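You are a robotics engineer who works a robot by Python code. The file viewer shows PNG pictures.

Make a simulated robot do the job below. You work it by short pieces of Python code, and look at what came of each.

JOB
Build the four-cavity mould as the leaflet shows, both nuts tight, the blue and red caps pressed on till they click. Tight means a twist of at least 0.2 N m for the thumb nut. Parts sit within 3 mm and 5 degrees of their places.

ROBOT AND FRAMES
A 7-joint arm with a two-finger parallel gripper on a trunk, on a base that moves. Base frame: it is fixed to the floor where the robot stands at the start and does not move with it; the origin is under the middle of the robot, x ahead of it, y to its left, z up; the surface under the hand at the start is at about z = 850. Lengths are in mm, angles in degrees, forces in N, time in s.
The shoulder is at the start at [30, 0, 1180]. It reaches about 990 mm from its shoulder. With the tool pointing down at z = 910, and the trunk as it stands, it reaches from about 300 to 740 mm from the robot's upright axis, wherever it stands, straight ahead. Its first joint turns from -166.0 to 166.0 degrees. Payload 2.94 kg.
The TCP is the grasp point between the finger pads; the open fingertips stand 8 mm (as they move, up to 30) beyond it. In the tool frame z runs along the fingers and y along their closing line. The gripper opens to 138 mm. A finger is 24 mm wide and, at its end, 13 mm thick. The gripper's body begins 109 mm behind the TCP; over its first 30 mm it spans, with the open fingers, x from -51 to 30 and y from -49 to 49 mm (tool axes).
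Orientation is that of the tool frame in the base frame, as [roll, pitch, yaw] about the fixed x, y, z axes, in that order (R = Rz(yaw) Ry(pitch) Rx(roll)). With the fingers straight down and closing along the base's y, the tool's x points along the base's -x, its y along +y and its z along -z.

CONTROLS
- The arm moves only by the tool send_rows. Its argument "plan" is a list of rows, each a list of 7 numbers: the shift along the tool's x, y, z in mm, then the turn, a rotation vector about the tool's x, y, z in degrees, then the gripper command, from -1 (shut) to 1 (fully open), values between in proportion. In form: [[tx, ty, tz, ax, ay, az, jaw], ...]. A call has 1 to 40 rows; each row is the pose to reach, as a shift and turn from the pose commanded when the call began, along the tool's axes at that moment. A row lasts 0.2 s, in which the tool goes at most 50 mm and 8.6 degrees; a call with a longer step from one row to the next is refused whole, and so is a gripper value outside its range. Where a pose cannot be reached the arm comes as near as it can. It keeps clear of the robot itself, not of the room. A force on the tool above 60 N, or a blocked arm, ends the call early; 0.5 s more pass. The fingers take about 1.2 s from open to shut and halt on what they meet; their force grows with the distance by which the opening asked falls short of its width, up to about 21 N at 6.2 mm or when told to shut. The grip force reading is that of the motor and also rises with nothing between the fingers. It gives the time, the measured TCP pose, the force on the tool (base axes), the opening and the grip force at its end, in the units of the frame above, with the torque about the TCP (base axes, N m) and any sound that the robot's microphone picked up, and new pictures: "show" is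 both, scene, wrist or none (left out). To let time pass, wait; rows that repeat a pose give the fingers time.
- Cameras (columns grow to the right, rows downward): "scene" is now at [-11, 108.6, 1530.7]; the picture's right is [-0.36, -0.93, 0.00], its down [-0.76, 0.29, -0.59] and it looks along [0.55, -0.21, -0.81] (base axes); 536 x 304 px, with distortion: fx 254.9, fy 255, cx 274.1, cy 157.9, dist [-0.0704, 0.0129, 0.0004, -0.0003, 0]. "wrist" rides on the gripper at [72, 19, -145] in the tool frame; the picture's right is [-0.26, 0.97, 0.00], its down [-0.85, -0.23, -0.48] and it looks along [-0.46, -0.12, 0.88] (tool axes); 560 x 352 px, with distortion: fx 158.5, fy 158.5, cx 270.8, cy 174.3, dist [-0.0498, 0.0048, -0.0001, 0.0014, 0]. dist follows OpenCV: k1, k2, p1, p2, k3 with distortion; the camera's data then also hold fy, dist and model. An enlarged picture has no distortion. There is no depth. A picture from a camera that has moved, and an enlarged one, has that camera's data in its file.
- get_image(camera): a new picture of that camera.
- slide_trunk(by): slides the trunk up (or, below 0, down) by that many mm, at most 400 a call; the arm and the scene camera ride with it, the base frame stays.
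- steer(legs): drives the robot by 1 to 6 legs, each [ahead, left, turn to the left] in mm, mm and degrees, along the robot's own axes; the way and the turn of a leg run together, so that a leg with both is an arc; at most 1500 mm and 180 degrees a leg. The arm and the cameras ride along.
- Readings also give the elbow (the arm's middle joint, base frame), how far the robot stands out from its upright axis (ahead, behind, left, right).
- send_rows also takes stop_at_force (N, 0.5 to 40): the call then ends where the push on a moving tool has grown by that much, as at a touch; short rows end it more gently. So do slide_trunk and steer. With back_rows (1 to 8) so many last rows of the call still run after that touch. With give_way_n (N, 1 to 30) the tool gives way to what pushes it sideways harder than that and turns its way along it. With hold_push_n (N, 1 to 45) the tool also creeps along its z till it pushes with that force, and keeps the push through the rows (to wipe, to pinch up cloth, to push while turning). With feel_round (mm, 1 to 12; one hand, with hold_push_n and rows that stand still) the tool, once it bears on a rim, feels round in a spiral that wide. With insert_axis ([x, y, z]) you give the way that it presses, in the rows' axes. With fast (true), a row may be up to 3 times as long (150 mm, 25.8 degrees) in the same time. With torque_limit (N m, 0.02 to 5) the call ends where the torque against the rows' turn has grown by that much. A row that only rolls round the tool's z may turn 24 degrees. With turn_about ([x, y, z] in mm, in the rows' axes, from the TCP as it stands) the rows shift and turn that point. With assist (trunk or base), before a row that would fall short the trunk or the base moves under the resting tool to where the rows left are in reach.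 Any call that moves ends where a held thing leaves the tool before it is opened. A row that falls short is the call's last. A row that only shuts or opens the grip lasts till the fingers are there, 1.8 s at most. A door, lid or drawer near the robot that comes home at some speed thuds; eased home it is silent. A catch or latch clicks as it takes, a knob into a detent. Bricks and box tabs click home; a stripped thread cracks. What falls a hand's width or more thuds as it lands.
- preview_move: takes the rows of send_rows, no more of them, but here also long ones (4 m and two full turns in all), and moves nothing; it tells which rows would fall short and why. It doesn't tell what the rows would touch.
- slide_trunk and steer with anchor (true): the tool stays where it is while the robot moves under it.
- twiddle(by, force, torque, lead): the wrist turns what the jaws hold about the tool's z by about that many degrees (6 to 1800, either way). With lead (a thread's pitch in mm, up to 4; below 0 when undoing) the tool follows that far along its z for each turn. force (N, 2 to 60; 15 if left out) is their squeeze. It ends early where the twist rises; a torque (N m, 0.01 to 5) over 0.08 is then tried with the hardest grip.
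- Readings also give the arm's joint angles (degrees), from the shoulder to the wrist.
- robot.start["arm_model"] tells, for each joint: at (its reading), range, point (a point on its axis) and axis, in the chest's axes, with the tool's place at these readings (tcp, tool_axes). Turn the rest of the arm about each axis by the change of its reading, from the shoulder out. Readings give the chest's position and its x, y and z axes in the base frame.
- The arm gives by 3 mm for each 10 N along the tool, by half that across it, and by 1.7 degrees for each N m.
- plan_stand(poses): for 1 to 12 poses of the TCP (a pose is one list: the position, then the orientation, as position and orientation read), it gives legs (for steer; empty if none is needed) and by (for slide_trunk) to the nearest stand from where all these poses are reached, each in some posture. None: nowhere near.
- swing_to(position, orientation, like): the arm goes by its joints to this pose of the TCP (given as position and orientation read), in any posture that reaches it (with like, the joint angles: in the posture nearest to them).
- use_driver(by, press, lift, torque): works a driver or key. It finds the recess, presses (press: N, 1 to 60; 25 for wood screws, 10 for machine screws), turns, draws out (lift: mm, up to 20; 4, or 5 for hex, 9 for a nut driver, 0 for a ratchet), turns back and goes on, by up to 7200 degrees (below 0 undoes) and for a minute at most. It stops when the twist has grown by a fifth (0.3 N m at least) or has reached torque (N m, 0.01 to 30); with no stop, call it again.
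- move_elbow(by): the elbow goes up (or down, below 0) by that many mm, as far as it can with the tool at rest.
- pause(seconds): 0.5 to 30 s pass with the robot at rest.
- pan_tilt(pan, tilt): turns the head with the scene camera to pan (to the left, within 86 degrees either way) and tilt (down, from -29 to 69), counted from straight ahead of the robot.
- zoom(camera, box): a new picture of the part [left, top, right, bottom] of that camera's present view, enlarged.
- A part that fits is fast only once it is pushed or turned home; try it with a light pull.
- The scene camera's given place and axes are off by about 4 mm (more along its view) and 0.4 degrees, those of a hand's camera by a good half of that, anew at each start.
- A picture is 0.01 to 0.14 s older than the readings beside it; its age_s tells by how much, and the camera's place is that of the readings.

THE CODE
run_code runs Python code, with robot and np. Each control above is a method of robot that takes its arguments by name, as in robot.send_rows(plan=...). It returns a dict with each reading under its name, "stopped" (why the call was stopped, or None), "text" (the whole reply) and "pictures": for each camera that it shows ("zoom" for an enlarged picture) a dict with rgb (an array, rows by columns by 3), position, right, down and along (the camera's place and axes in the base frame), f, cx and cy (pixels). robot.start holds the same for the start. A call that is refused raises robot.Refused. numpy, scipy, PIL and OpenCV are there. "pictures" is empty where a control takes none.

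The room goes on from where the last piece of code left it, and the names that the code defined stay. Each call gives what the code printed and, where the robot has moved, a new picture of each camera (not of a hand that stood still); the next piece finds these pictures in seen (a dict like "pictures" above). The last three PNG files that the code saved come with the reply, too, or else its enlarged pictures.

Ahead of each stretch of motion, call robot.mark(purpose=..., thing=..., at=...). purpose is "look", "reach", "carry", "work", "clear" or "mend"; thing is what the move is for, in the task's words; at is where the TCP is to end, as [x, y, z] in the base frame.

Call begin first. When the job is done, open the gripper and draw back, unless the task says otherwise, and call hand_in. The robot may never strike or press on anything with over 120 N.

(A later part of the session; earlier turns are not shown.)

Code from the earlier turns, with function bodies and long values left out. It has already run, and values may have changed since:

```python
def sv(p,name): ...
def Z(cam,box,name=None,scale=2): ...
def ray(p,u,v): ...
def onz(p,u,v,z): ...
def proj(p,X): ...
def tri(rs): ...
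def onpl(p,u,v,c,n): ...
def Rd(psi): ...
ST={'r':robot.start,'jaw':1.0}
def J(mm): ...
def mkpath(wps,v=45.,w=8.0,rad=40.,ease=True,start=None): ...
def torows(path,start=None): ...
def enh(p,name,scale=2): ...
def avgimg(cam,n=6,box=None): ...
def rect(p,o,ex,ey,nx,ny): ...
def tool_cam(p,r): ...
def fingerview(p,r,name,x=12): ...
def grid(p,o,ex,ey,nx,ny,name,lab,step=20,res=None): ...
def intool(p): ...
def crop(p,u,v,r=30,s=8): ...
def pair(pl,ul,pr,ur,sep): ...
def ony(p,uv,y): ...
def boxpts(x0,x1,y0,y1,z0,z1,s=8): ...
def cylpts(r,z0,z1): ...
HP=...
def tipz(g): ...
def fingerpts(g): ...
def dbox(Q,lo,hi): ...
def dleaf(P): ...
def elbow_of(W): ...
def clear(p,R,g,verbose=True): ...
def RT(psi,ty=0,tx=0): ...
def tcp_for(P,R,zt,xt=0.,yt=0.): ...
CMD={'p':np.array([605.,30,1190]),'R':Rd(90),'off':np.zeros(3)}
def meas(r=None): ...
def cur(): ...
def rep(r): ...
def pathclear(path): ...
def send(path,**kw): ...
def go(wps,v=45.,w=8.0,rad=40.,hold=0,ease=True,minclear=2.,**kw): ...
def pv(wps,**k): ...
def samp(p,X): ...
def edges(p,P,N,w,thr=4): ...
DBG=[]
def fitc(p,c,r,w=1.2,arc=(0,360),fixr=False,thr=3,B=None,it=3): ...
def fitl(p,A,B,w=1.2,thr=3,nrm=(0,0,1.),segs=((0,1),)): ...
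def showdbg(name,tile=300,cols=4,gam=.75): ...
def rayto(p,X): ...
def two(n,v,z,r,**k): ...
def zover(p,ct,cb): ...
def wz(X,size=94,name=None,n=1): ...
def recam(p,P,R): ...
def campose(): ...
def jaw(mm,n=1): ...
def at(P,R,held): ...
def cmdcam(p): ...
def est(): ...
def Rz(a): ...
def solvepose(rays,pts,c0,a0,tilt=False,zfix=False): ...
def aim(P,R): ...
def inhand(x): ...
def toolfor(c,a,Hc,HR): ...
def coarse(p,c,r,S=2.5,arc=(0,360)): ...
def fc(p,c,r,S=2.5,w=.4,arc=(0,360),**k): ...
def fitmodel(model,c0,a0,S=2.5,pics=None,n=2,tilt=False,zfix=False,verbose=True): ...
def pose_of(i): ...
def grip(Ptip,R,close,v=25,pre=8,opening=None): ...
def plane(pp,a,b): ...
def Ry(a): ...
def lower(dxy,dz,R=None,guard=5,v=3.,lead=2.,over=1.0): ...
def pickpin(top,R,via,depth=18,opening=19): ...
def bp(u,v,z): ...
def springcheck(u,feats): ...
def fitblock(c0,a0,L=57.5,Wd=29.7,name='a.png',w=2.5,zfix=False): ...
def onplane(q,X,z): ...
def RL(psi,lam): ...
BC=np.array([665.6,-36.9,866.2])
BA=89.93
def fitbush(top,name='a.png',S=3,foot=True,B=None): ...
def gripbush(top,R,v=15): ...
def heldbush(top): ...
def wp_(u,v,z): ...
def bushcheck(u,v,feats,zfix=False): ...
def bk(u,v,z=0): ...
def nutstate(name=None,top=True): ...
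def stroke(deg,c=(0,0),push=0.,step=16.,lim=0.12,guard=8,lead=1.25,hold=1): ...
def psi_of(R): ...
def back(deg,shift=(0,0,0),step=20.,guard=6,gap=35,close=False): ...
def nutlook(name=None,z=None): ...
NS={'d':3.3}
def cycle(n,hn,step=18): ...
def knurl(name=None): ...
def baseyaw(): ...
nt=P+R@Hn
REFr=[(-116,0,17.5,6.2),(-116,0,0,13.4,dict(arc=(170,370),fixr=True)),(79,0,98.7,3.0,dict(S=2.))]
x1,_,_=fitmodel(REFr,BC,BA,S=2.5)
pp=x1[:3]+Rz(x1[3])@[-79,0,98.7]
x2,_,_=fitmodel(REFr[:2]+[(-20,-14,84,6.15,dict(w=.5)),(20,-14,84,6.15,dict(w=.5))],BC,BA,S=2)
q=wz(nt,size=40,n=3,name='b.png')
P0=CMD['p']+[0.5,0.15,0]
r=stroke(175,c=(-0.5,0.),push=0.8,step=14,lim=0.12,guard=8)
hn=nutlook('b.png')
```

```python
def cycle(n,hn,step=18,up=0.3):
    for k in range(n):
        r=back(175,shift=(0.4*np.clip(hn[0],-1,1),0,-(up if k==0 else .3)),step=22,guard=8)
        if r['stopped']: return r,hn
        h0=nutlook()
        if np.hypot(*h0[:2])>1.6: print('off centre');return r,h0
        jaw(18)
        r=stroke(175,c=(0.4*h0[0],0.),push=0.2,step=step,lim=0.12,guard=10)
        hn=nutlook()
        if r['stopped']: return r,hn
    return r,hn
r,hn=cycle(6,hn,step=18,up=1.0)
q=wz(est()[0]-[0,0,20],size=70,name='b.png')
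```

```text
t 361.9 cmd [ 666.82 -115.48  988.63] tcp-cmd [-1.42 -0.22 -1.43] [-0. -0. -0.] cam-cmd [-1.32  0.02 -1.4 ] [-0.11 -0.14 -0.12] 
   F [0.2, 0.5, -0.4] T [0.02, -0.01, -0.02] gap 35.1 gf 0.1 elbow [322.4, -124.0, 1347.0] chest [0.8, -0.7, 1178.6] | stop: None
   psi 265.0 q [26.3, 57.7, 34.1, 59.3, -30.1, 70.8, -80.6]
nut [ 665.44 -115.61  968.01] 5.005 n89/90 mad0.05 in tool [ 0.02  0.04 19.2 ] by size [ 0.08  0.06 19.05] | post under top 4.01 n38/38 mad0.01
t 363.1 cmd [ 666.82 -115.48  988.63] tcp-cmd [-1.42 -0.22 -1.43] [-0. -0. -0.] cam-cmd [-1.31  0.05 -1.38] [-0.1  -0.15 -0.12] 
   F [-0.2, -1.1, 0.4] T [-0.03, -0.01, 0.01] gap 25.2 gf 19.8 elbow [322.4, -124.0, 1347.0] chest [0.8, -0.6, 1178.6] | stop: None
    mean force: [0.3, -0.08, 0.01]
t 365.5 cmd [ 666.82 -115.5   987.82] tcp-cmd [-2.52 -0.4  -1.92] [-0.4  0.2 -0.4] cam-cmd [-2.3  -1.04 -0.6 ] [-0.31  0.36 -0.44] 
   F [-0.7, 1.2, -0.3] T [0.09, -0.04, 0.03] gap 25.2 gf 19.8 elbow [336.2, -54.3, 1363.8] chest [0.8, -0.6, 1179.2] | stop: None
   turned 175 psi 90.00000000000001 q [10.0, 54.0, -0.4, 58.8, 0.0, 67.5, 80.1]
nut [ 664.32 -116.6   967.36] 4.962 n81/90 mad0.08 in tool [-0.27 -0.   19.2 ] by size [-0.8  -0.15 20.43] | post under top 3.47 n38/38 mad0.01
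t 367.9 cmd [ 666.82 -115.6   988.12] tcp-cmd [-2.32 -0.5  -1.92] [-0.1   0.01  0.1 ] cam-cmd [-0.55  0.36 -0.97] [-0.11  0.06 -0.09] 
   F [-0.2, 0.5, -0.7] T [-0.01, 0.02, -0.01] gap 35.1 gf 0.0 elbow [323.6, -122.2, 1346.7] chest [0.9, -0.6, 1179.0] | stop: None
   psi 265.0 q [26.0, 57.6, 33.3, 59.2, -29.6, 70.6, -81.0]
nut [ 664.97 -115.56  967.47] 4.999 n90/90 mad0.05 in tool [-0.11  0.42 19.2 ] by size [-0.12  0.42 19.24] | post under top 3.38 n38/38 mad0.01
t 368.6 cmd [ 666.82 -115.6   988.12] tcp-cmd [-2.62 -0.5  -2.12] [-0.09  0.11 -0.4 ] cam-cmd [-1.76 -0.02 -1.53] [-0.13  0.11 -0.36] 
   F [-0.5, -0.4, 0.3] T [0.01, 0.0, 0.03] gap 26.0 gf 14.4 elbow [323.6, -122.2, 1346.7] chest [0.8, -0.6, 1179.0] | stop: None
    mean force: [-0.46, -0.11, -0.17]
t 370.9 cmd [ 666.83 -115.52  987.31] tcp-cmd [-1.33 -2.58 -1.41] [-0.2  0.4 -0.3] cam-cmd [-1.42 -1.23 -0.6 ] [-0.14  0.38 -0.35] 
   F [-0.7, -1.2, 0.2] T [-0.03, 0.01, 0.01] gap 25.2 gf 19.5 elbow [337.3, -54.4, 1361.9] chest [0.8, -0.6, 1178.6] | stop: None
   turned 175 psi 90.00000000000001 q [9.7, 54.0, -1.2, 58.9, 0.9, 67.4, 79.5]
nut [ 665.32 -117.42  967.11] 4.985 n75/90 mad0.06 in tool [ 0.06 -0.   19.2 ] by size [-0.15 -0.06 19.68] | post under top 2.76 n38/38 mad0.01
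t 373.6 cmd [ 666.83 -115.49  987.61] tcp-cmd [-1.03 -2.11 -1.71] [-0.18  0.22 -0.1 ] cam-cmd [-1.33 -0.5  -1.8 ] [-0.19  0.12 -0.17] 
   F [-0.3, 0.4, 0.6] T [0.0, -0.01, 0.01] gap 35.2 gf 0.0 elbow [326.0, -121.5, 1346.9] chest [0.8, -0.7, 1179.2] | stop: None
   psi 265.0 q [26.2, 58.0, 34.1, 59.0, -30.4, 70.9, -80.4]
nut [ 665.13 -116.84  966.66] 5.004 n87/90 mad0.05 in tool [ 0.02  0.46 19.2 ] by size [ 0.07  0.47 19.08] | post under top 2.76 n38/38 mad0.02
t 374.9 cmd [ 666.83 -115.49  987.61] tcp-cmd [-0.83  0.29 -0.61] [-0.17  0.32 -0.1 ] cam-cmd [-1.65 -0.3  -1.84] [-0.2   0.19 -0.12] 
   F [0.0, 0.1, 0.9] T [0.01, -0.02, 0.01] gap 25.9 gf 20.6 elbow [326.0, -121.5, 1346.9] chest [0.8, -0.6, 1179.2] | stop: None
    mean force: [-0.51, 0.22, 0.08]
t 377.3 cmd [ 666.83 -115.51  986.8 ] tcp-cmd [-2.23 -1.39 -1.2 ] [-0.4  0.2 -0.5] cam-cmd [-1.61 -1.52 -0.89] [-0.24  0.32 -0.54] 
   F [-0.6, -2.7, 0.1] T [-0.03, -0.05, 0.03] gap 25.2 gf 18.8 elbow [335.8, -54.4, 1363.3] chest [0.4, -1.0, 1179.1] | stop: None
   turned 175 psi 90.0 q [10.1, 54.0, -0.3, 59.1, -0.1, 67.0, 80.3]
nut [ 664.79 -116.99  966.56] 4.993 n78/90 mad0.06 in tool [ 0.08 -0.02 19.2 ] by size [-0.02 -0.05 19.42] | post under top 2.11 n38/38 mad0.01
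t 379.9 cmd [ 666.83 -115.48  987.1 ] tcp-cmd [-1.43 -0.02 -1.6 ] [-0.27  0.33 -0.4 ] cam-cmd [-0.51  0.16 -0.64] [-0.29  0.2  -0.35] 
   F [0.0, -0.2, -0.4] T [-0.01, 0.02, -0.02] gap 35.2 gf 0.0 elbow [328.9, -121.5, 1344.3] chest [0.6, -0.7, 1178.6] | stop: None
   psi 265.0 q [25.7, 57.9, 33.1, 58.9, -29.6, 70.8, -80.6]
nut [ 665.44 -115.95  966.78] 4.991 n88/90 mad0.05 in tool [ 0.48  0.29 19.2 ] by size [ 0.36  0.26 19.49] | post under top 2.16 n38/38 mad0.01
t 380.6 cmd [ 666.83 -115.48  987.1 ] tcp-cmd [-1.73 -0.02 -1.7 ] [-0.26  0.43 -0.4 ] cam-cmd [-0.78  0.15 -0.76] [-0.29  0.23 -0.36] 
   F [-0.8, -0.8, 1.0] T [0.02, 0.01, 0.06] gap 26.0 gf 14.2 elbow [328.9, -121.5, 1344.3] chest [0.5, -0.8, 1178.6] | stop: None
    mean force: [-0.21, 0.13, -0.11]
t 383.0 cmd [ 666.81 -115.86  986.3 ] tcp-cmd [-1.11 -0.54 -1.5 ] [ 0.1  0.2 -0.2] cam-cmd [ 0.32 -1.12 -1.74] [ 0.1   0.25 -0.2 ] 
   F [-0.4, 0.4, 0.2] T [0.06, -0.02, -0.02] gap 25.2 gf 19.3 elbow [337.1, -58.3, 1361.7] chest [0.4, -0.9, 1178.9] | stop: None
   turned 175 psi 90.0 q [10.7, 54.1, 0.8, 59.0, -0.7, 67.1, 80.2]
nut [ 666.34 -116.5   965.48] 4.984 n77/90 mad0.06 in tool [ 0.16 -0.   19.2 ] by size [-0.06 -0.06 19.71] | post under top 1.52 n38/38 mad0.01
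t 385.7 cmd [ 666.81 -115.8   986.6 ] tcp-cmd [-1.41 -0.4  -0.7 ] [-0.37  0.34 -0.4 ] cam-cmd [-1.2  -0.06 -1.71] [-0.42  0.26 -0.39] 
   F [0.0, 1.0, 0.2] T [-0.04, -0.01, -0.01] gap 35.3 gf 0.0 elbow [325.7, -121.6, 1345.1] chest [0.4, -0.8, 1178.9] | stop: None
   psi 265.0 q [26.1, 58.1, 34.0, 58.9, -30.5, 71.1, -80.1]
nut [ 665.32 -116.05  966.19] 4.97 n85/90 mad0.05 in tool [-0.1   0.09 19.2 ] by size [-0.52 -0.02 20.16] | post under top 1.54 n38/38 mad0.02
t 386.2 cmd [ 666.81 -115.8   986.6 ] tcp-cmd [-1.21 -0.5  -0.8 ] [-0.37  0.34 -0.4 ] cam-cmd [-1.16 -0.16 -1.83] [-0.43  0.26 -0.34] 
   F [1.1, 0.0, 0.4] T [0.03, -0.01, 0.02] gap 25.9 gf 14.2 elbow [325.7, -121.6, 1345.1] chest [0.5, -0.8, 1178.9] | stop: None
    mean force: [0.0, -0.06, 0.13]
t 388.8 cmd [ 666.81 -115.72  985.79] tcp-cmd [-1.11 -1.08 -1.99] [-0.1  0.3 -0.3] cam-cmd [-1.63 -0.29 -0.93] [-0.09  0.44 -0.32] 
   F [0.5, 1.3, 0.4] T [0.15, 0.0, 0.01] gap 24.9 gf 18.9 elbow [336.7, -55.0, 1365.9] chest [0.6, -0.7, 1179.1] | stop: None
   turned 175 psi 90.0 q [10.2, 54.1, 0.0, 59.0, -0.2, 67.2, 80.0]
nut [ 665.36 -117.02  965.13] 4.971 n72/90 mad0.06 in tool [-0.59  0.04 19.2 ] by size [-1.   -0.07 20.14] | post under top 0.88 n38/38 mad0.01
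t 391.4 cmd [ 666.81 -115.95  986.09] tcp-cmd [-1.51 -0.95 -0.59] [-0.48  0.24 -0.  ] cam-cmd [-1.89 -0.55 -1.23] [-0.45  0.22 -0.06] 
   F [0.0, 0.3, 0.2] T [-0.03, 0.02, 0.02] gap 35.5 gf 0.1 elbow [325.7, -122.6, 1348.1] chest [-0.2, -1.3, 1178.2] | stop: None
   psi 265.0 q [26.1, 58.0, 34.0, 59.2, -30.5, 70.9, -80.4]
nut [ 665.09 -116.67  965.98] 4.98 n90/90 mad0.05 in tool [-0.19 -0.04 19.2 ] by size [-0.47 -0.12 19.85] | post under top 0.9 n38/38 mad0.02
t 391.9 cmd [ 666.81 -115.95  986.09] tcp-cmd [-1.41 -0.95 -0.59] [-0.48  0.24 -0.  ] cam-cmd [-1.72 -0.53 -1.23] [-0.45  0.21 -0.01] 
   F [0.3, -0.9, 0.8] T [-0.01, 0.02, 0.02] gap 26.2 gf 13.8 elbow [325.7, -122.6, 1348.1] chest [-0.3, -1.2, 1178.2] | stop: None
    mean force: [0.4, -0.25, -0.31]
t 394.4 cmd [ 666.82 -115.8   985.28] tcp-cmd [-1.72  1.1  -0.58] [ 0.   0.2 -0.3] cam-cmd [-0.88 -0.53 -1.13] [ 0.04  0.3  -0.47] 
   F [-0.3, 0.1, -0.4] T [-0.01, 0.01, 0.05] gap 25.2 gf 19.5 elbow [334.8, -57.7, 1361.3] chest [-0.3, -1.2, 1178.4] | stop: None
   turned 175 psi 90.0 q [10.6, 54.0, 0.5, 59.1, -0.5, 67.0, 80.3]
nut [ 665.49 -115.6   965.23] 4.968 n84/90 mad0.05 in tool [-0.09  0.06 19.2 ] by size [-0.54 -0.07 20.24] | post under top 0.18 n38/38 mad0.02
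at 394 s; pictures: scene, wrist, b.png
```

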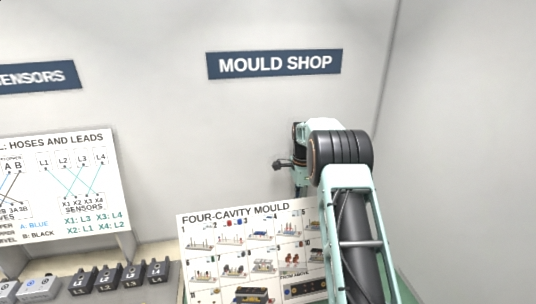

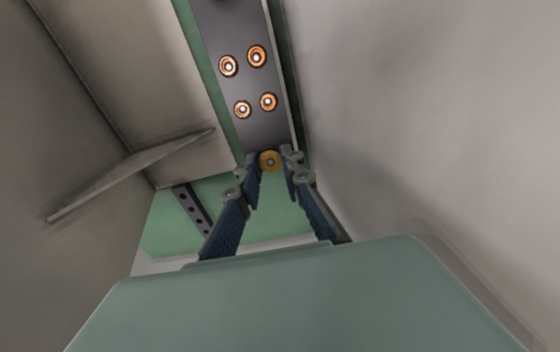

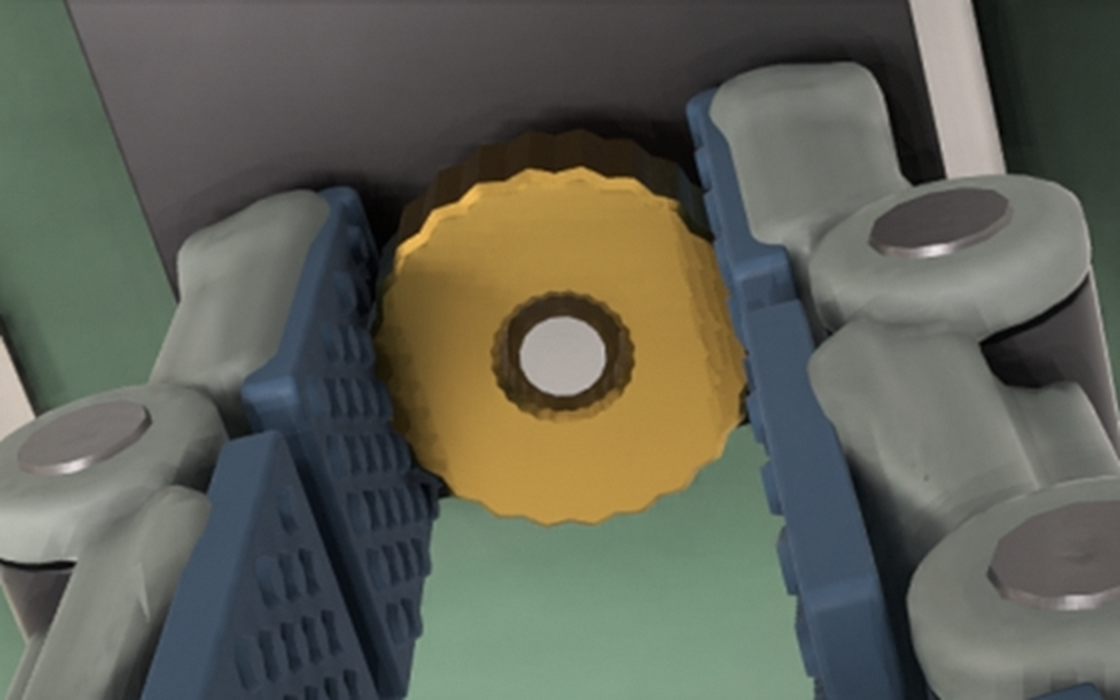

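```python
r,hn=cycle(1,hn,step=12,up=0.)
print(knurl('b.png'))
```

```text
t 396.9 cmd [ 666.82 -115.84  985.28] tcp-cmd [-1.42  1.34 -0.58] [-0.09  0.11 -0.  ] cam-cmd [ 0.12  1.26 -0.15] [-0.1  0.1  0. ] 
   F [0.9, -1.1, -0.2] T [-0.03, 0.01, 0.01] gap 35.2 gf 0.0 elbow [325.1, -125.3, 1345.2] chest [0.4, -0.6, 1178.8] | stop: None
   psi 265.0 q [26.3, 58.2, 34.1, 59.2, -30.5, 70.6, -80.5]
nut [ 665.71 -114.99  965.72] 4.991 n90/90 mad0.05 in tool [ 0.45  0.38 19.2 ] by size [ 0.32  0.35 19.5 ] | post under top 0.23 n38/38 mad0.02
t 397.4 cmd [ 666.82 -115.84  985.28] tcp-cmd [-2.82 -1.86 -1.98] [-0.09  0.11 -0.4 ] cam-cmd [-0.65  0.   -2.06] [-0.12  0.08 -0.47] 
   F [-1.3, 0.0, 0.9] T [0.0, 0.06, 0.01] gap 25.9 gf 14.1 elbow [325.1, -125.3, 1345.2] chest [0.3, -0.7, 1178.8] | stop: None
    mean force: [-0.6, 0.1, 0.17]
t 401.2 cmd [ 666.8  -116.2   984.47] tcp-cmd [-1.6   0.2  -0.77] [ 0.2  0.1 -0.3] cam-cmd [-0.24 -1.17 -1.37] [ 0.04  0.13 -0.4 ] 
   F [0.1, 1.8, 0.5] T [-0.01, -0.02, 0.0] gap 25.2 gf 19.1 elbow [337.4, -56.0, 1362.5] chest [0.4, -0.5, 1178.3] | stop: None
   turned 175 psi 90.0 q [10.2, 54.1, -0.6, 59.2, 0.6, 66.9, 79.7]
nut [ 665.89 -116.45  964.2 ] 4.992 n90/90 mad0.05 in tool [ 0.2   0.04 19.2 ] by size [ 0.09  0.01 19.47] | post under top -0.42 n38/38 mad0.01
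(23, 9.65, 0.17)
at 401 s; pictures: scene, wrist, b.png
```

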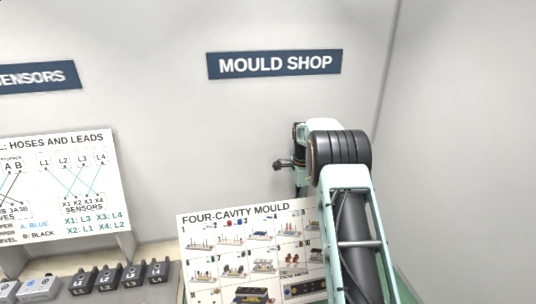

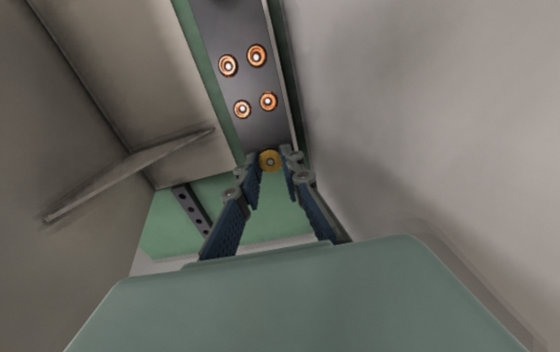

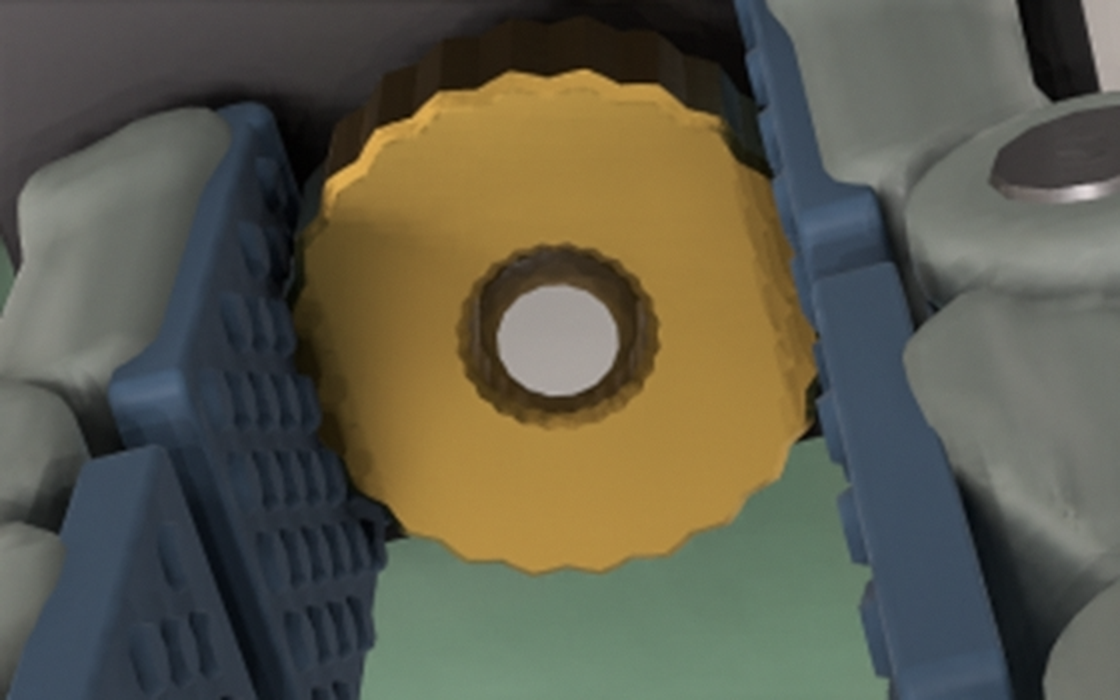

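```python
r=back(135,shift=(0.1,0,0),step=22,guard=8)
h0=nutlook()
if r['stopped'] is None and np.hypot(*h0[:2])<1.0:
    r=robot.twiddle(by=70,force=30,torque=0.3,lead=1.25);print(r['text'])
    ST['r']=r;P,R=meas(r);CMD['R']=Rd(psi_of(R));ST['jaw']=J(r['finger_gap']);rep(r)
    hn=nutlook('b.png');print(knurl())
```

```text
t 404.4 cmd [ 666.8  -116.1   984.47] tcp-cmd [-1.2   0.1  -0.57] [-0.28  0.28 -0.4 ] cam-cmd [-0.63  0.36 -1.06] [-0.38  0.31 -0.5 ] 
   F [0.6, 0.8, -0.2] T [-0.01, 0.0, 0.0] gap 35.0 gf 0.1 elbow [329.4, -107.3, 1352.4] chest [0.2, 0.7, 1178.8] | stop: None
   psi 225.0 q [22.6, 56.5, 25.9, 59.0, -23.3, 69.3, -43.4]
nut [ 665.38 -115.63  964.45] 4.982 n89/90 mad0.05 in tool [ 0.04  0.54 19.2 ] by size [-0.21  0.47 19.79] | post under top -0.42 n38/38 mad0.02
t: 415.7
position: [665.5, -115.7, 983.7]
orientation: [180.0, -0.4, -162.7]
wrist_force: [-0.2, -0.2, 0.3]
mean force: [0.29, -0.06, -0.15]
torque: [0.01, 0.0, -0.01]
finger_gap: 37.9
gripper_force: 0.1
joint angles: [19.9, 55.7, 20.0, 58.8, -17.9, 68.5, -18.6]
elbow: [330.7, -95.7, 1354.5]
trunk travel left (down, up): [-399.0, 55.0]
robot x, y, heading: [1.8, -0.6, -0.1]
stands out: [720.0, 283.0, 283.0, 283.0]
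chest position: [0.2, 0.6, 1178.8]
chest axes: [[1.0, 0.0, 0.0], [0.0, 1.0, 0.0], [0.0, 0.0, 1.0]]
head pan, tilt: [-12.1, 30.0]
fingers rolled: 11.0
strokes: 2
stopped: the twist at the wrist rose to the torque asked for
t 415.7 cmd [ 666.8  -116.1   984.47] tcp-cmd [-1.3   0.4  -0.77] [-0.12  0.38  0.  ] cam-cmd [-0.18  0.54 -1.08] [-0.23  0.31 -0.2 ] 
   F [-0.2, -0.2, 0.3] T [0.01, 0.0, -0.01] gap 37.9 gf 0.1 elbow [330.7, -95.7, 1354.5] chest [0.2, 0.6, 1178.8] | stop: the twist at the wrist rose to the torque asked for
    mean force: [0.29, -0.06, -0.15] / fingers rolled: 11.0 / strokes: 2 / stopped: the twist at the wrist rose to the torque asked for
nut [ 665.79 -115.63  964.35] 4.986 n87/90 mad0.05 in tool [ 0.13  0.1  19.2 ] by size [-0.06  0.05 19.65] | post under top -0.48 n38/38 mad0.01
(24, 9.3, 0.2)
at 416 s; pictures: scene, wrist, b.png
```

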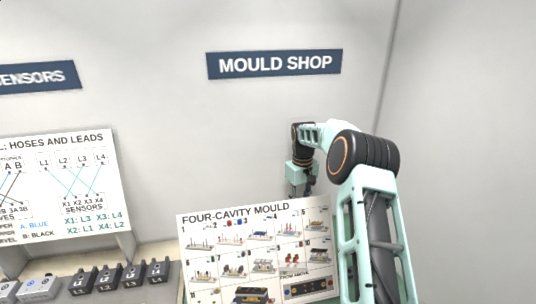

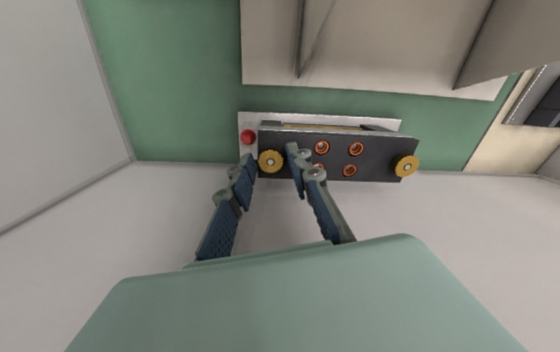

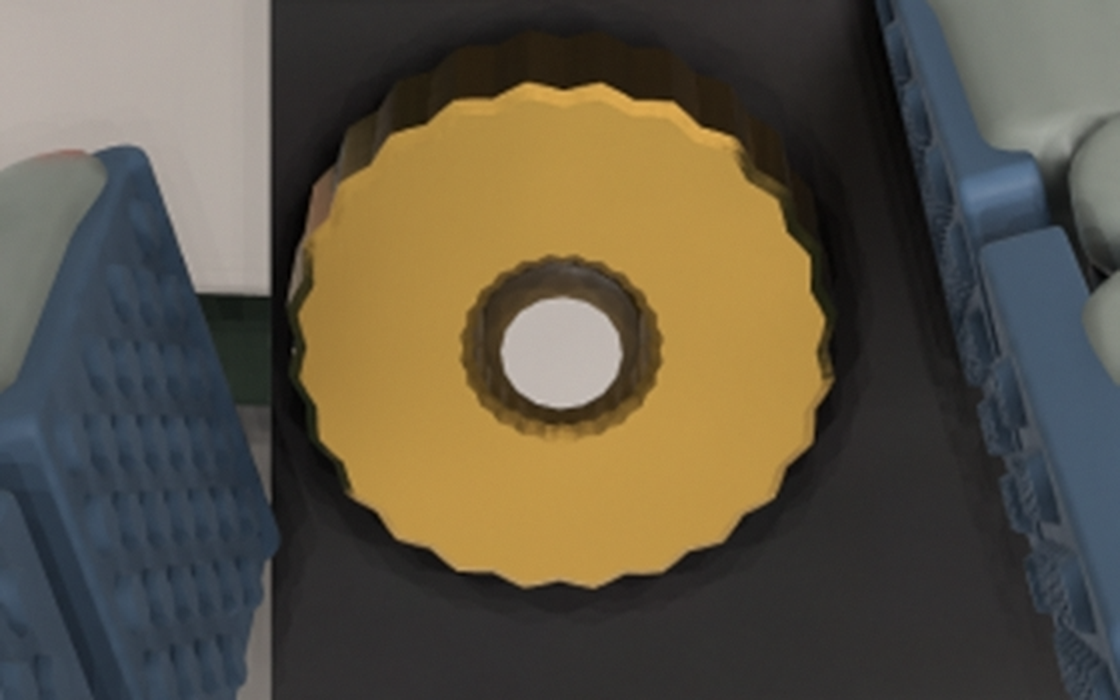

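```python
robot.mark(purpose='reach',thing='thumb nut',at=[665.5,42,984])
p0=CMD['p'];R206=Rd(206.5);tg=np.array([666.2,41.7,984.7])
wps=[(p0+[-0.5,0,20],None,None,12),(np.array([659,-37,1014.]),Rd(202),None,40),(tg+[-1,0,20],R206,None,35),(tg,R206,None,8)]
r=go(wps,rad=8,hold=1)
NS['d']=-.5;h0=nutlook('b.png');print(knurl())
```

```text
rows 12 min clear (('rear/wx', np.float64(3.6084678689494467)), array([666.,  42., 985.]))
t 418.2 cmd [666.2  41.7 984.7] tcp-cmd [-1.8 -1.2 -1.4] [ 0.05  0.36 -0.  ] cam-cmd [-0.86  0.35 -0.74] [ 0.03  0.51 -0.11] 
   F [0.5, -0.2, 0.3] T [0.01, -0.01, 0.01] gap 37.9 gf 0.1 elbow [340.6, -26.8, 1363.9] chest [0.2, 0.6, 1178.8] | stop: None
nut [665.32  41.81 964.43] 4.965 n88/90 mad0.05 in tool [-0.76  0.2  19.2 ] by size [-1.25  0.07 20.32] | post under top -0.47 n38/38 mad0.01
(24, 5.42, 0.21)
at 418 s; pictures: scene, wrist, b.png
```

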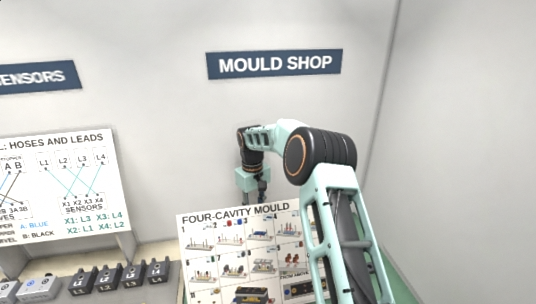

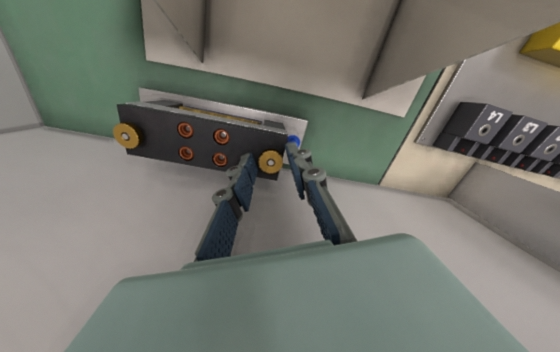

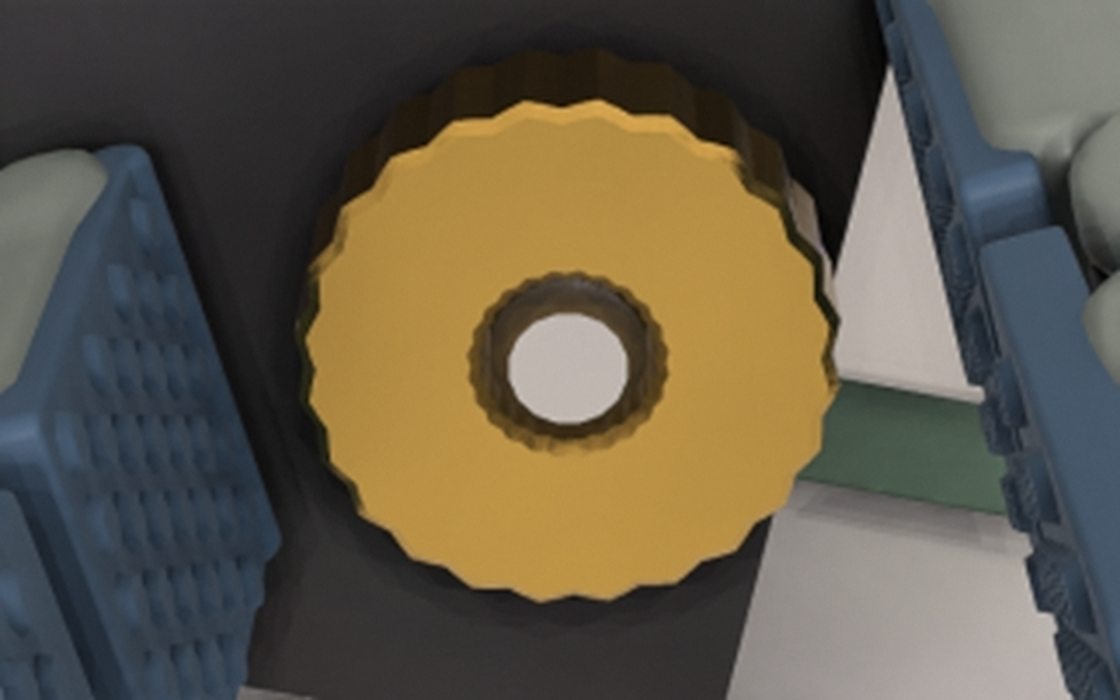

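```python
robot.mark(purpose='work',thing='thumb nut',at=[665.5,42,984])
r=robot.twiddle(by=40,force=30,torque=0.3,lead=1.25)
ST['r']=r;P,R=meas(r);CMD['R']=Rd(psi_of(R));ST['jaw']=J(r['finger_gap']);rep(r);print(psi_of(R))
hn=nutlook('b.png');print(knurl())
```

```text
t 430.5 cmd [666.2  41.7 984.7] tcp-cmd [-1.7 -0.2 -2.2] [0.14 0.58 0.  ] cam-cmd [-1.01  0.68 -2.67] [ 0.34  0.59 -0.1 ] 
   F [0.0, 0.5, -0.9] T [0.0, -0.01, 0.02] gap 38.5 gf 0.0 elbow [337.9, 4.3, 1371.8] chest [0.2, 0.6, 1178.6] | stop: None
    mean force: [-0.06, 0.76, -0.53] / fingers rolled: 40.0 / strokes: 2
166.6
nut [665.88  42.54 963.07] 4.995 n88/90 mad0.05 in tool [-1.08  0.79 19.19] by size [-1.15  0.77 19.35] | post under top -0.51 n38/38 mad0.01
(24, 4.98, 0.23)
at 431 s; pictures: scene, wrist, b.png
```

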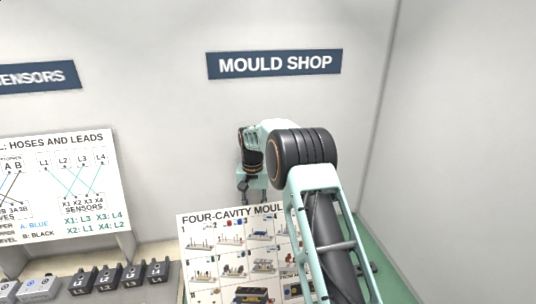

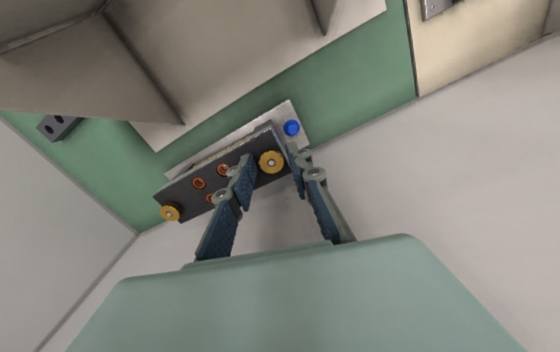

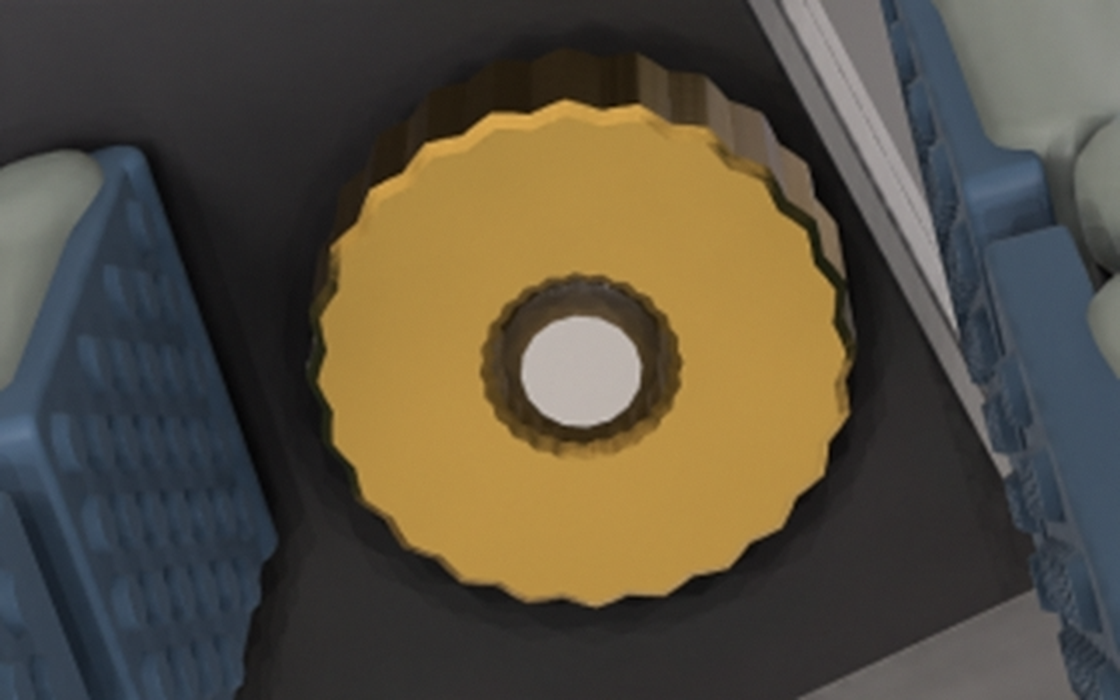

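```python
robot.mark(purpose='clear',thing='mould',at=[640,-30,1080])
p0=CMD['p']
wps=[(p0+[-0.5,0,24],None,None,14),(np.array([640,-30,1080.]),Rd(180),60,35)]
r=go(wps,rad=10,hold=1)
q=wz(bp(0,0,60),size=190,name='b.png')
ALL=[(79,0,98.7,3.0),(-79,0,98.7,3.0),(116,0,17.5,6.2),(-116,0,17.5,6.2)]+[(u,v,84,6.15,dict(w=.5)) for u,v in((20,14),(20,-14),(-20,14),(-20,-14))]
x,_,_=fitmodel(ALL,BC,BA,S=2.5);showdbg('a.png');DBG.clear()
```

```text
rows 8 min clear (('rear/wx', np.float64(4.987589264153371)), array([666.,  42., 988.]))
t 432.7 cmd [ 640.  -30. 1080.] tcp-cmd [-0.3 -0.7 -1.5] [-0.2  0.3 -0.1] cam-cmd [ 0.12  0.9  -1.9 ] [-0.05  0.25 -0.13] 
   F [0.2, 0.0, -0.6] T [-0.02, 0.0, 0.01] gap 63.0 gf 0.1 elbow [295.3, -30.1, 1421.7] chest [0.2, 0.6, 1178.6] | stop: None
   (79, 0, 98.7) [664.95  42.97 964.9 ] 3.03 n90/90 mad0.02
   (-79, 0, 98.7) [ 664.76 -114.82  964.9 ] 2.89 n85/90 mad0.06
   (116, 0, 17.5) [664.47  79.54 883.7 ] 6.33 n86/90 mad0.05
   (-116, 0, 17.5) [ 663.95 -153.68  883.7 ] 6.31 n33/90 mad0.13
   (20, 14, 84) [650.65 -15.82 950.2 ] 6.11 n90/90 mad0.02
   (20, -14, 84) [678.93 -16.15 950.2 ] 6.12 n89/90 mad0.02
   (-20, 14, 84) [650.64 -56.52 950.2 ] 6.12 n90/90 mad0.02
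   (-20, -14, 84) [678.45 -56.67 950.2 ] 6.11 n89/90 mad0.02
 pose [664.26 -36.3  867.24  89.88  -0.     0.  ] res 0.94
at 433 s; pictures: scene, wrist, b.png, a.png
```

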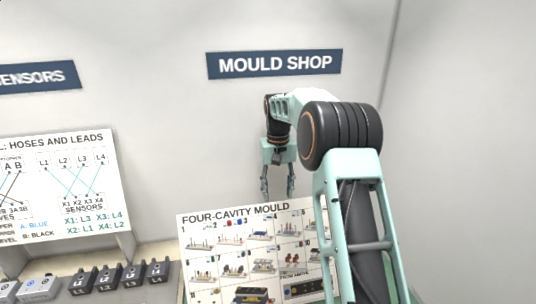

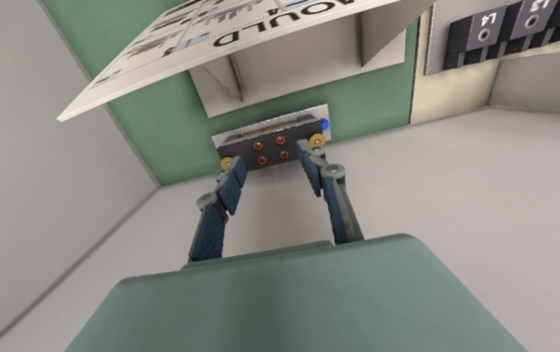

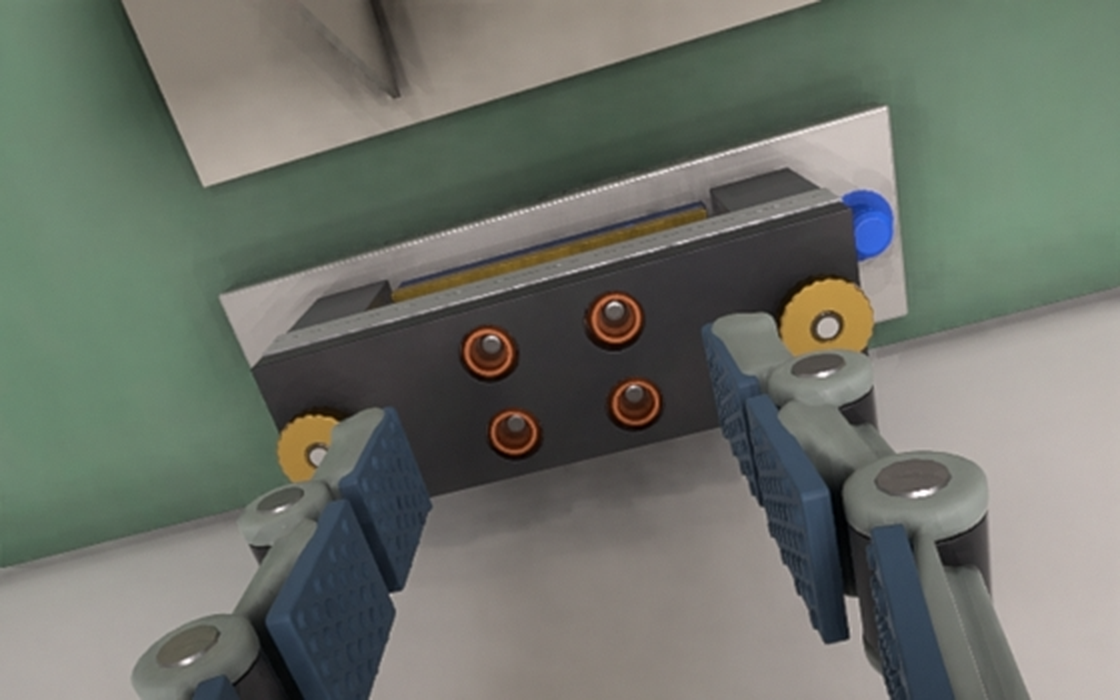

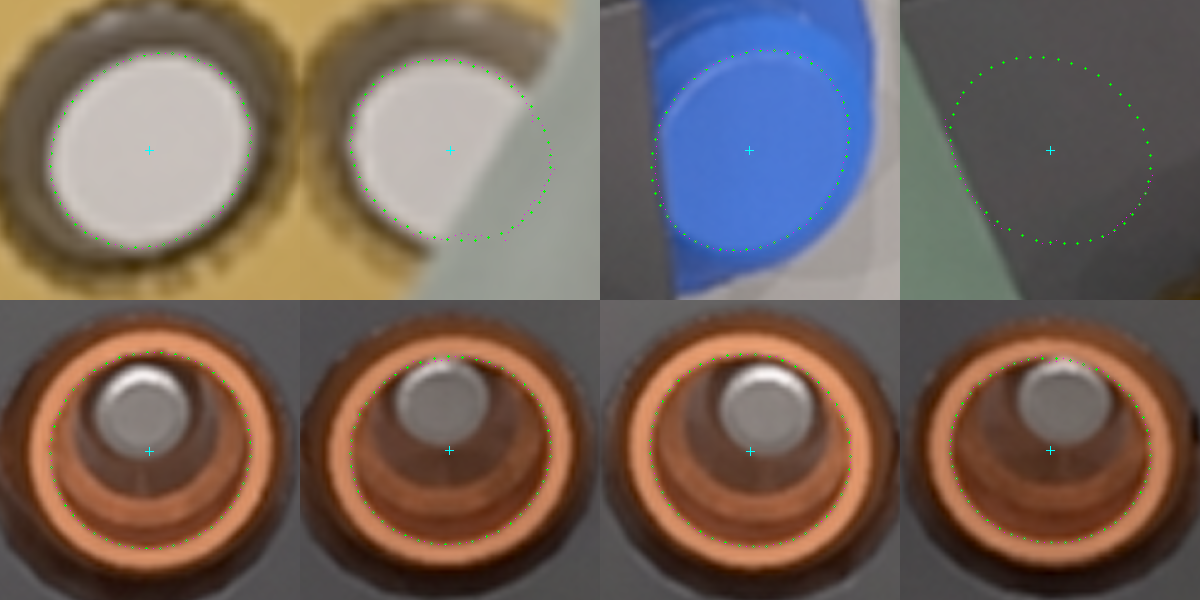

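Request:
hand_in()

```text
Handed in.
```

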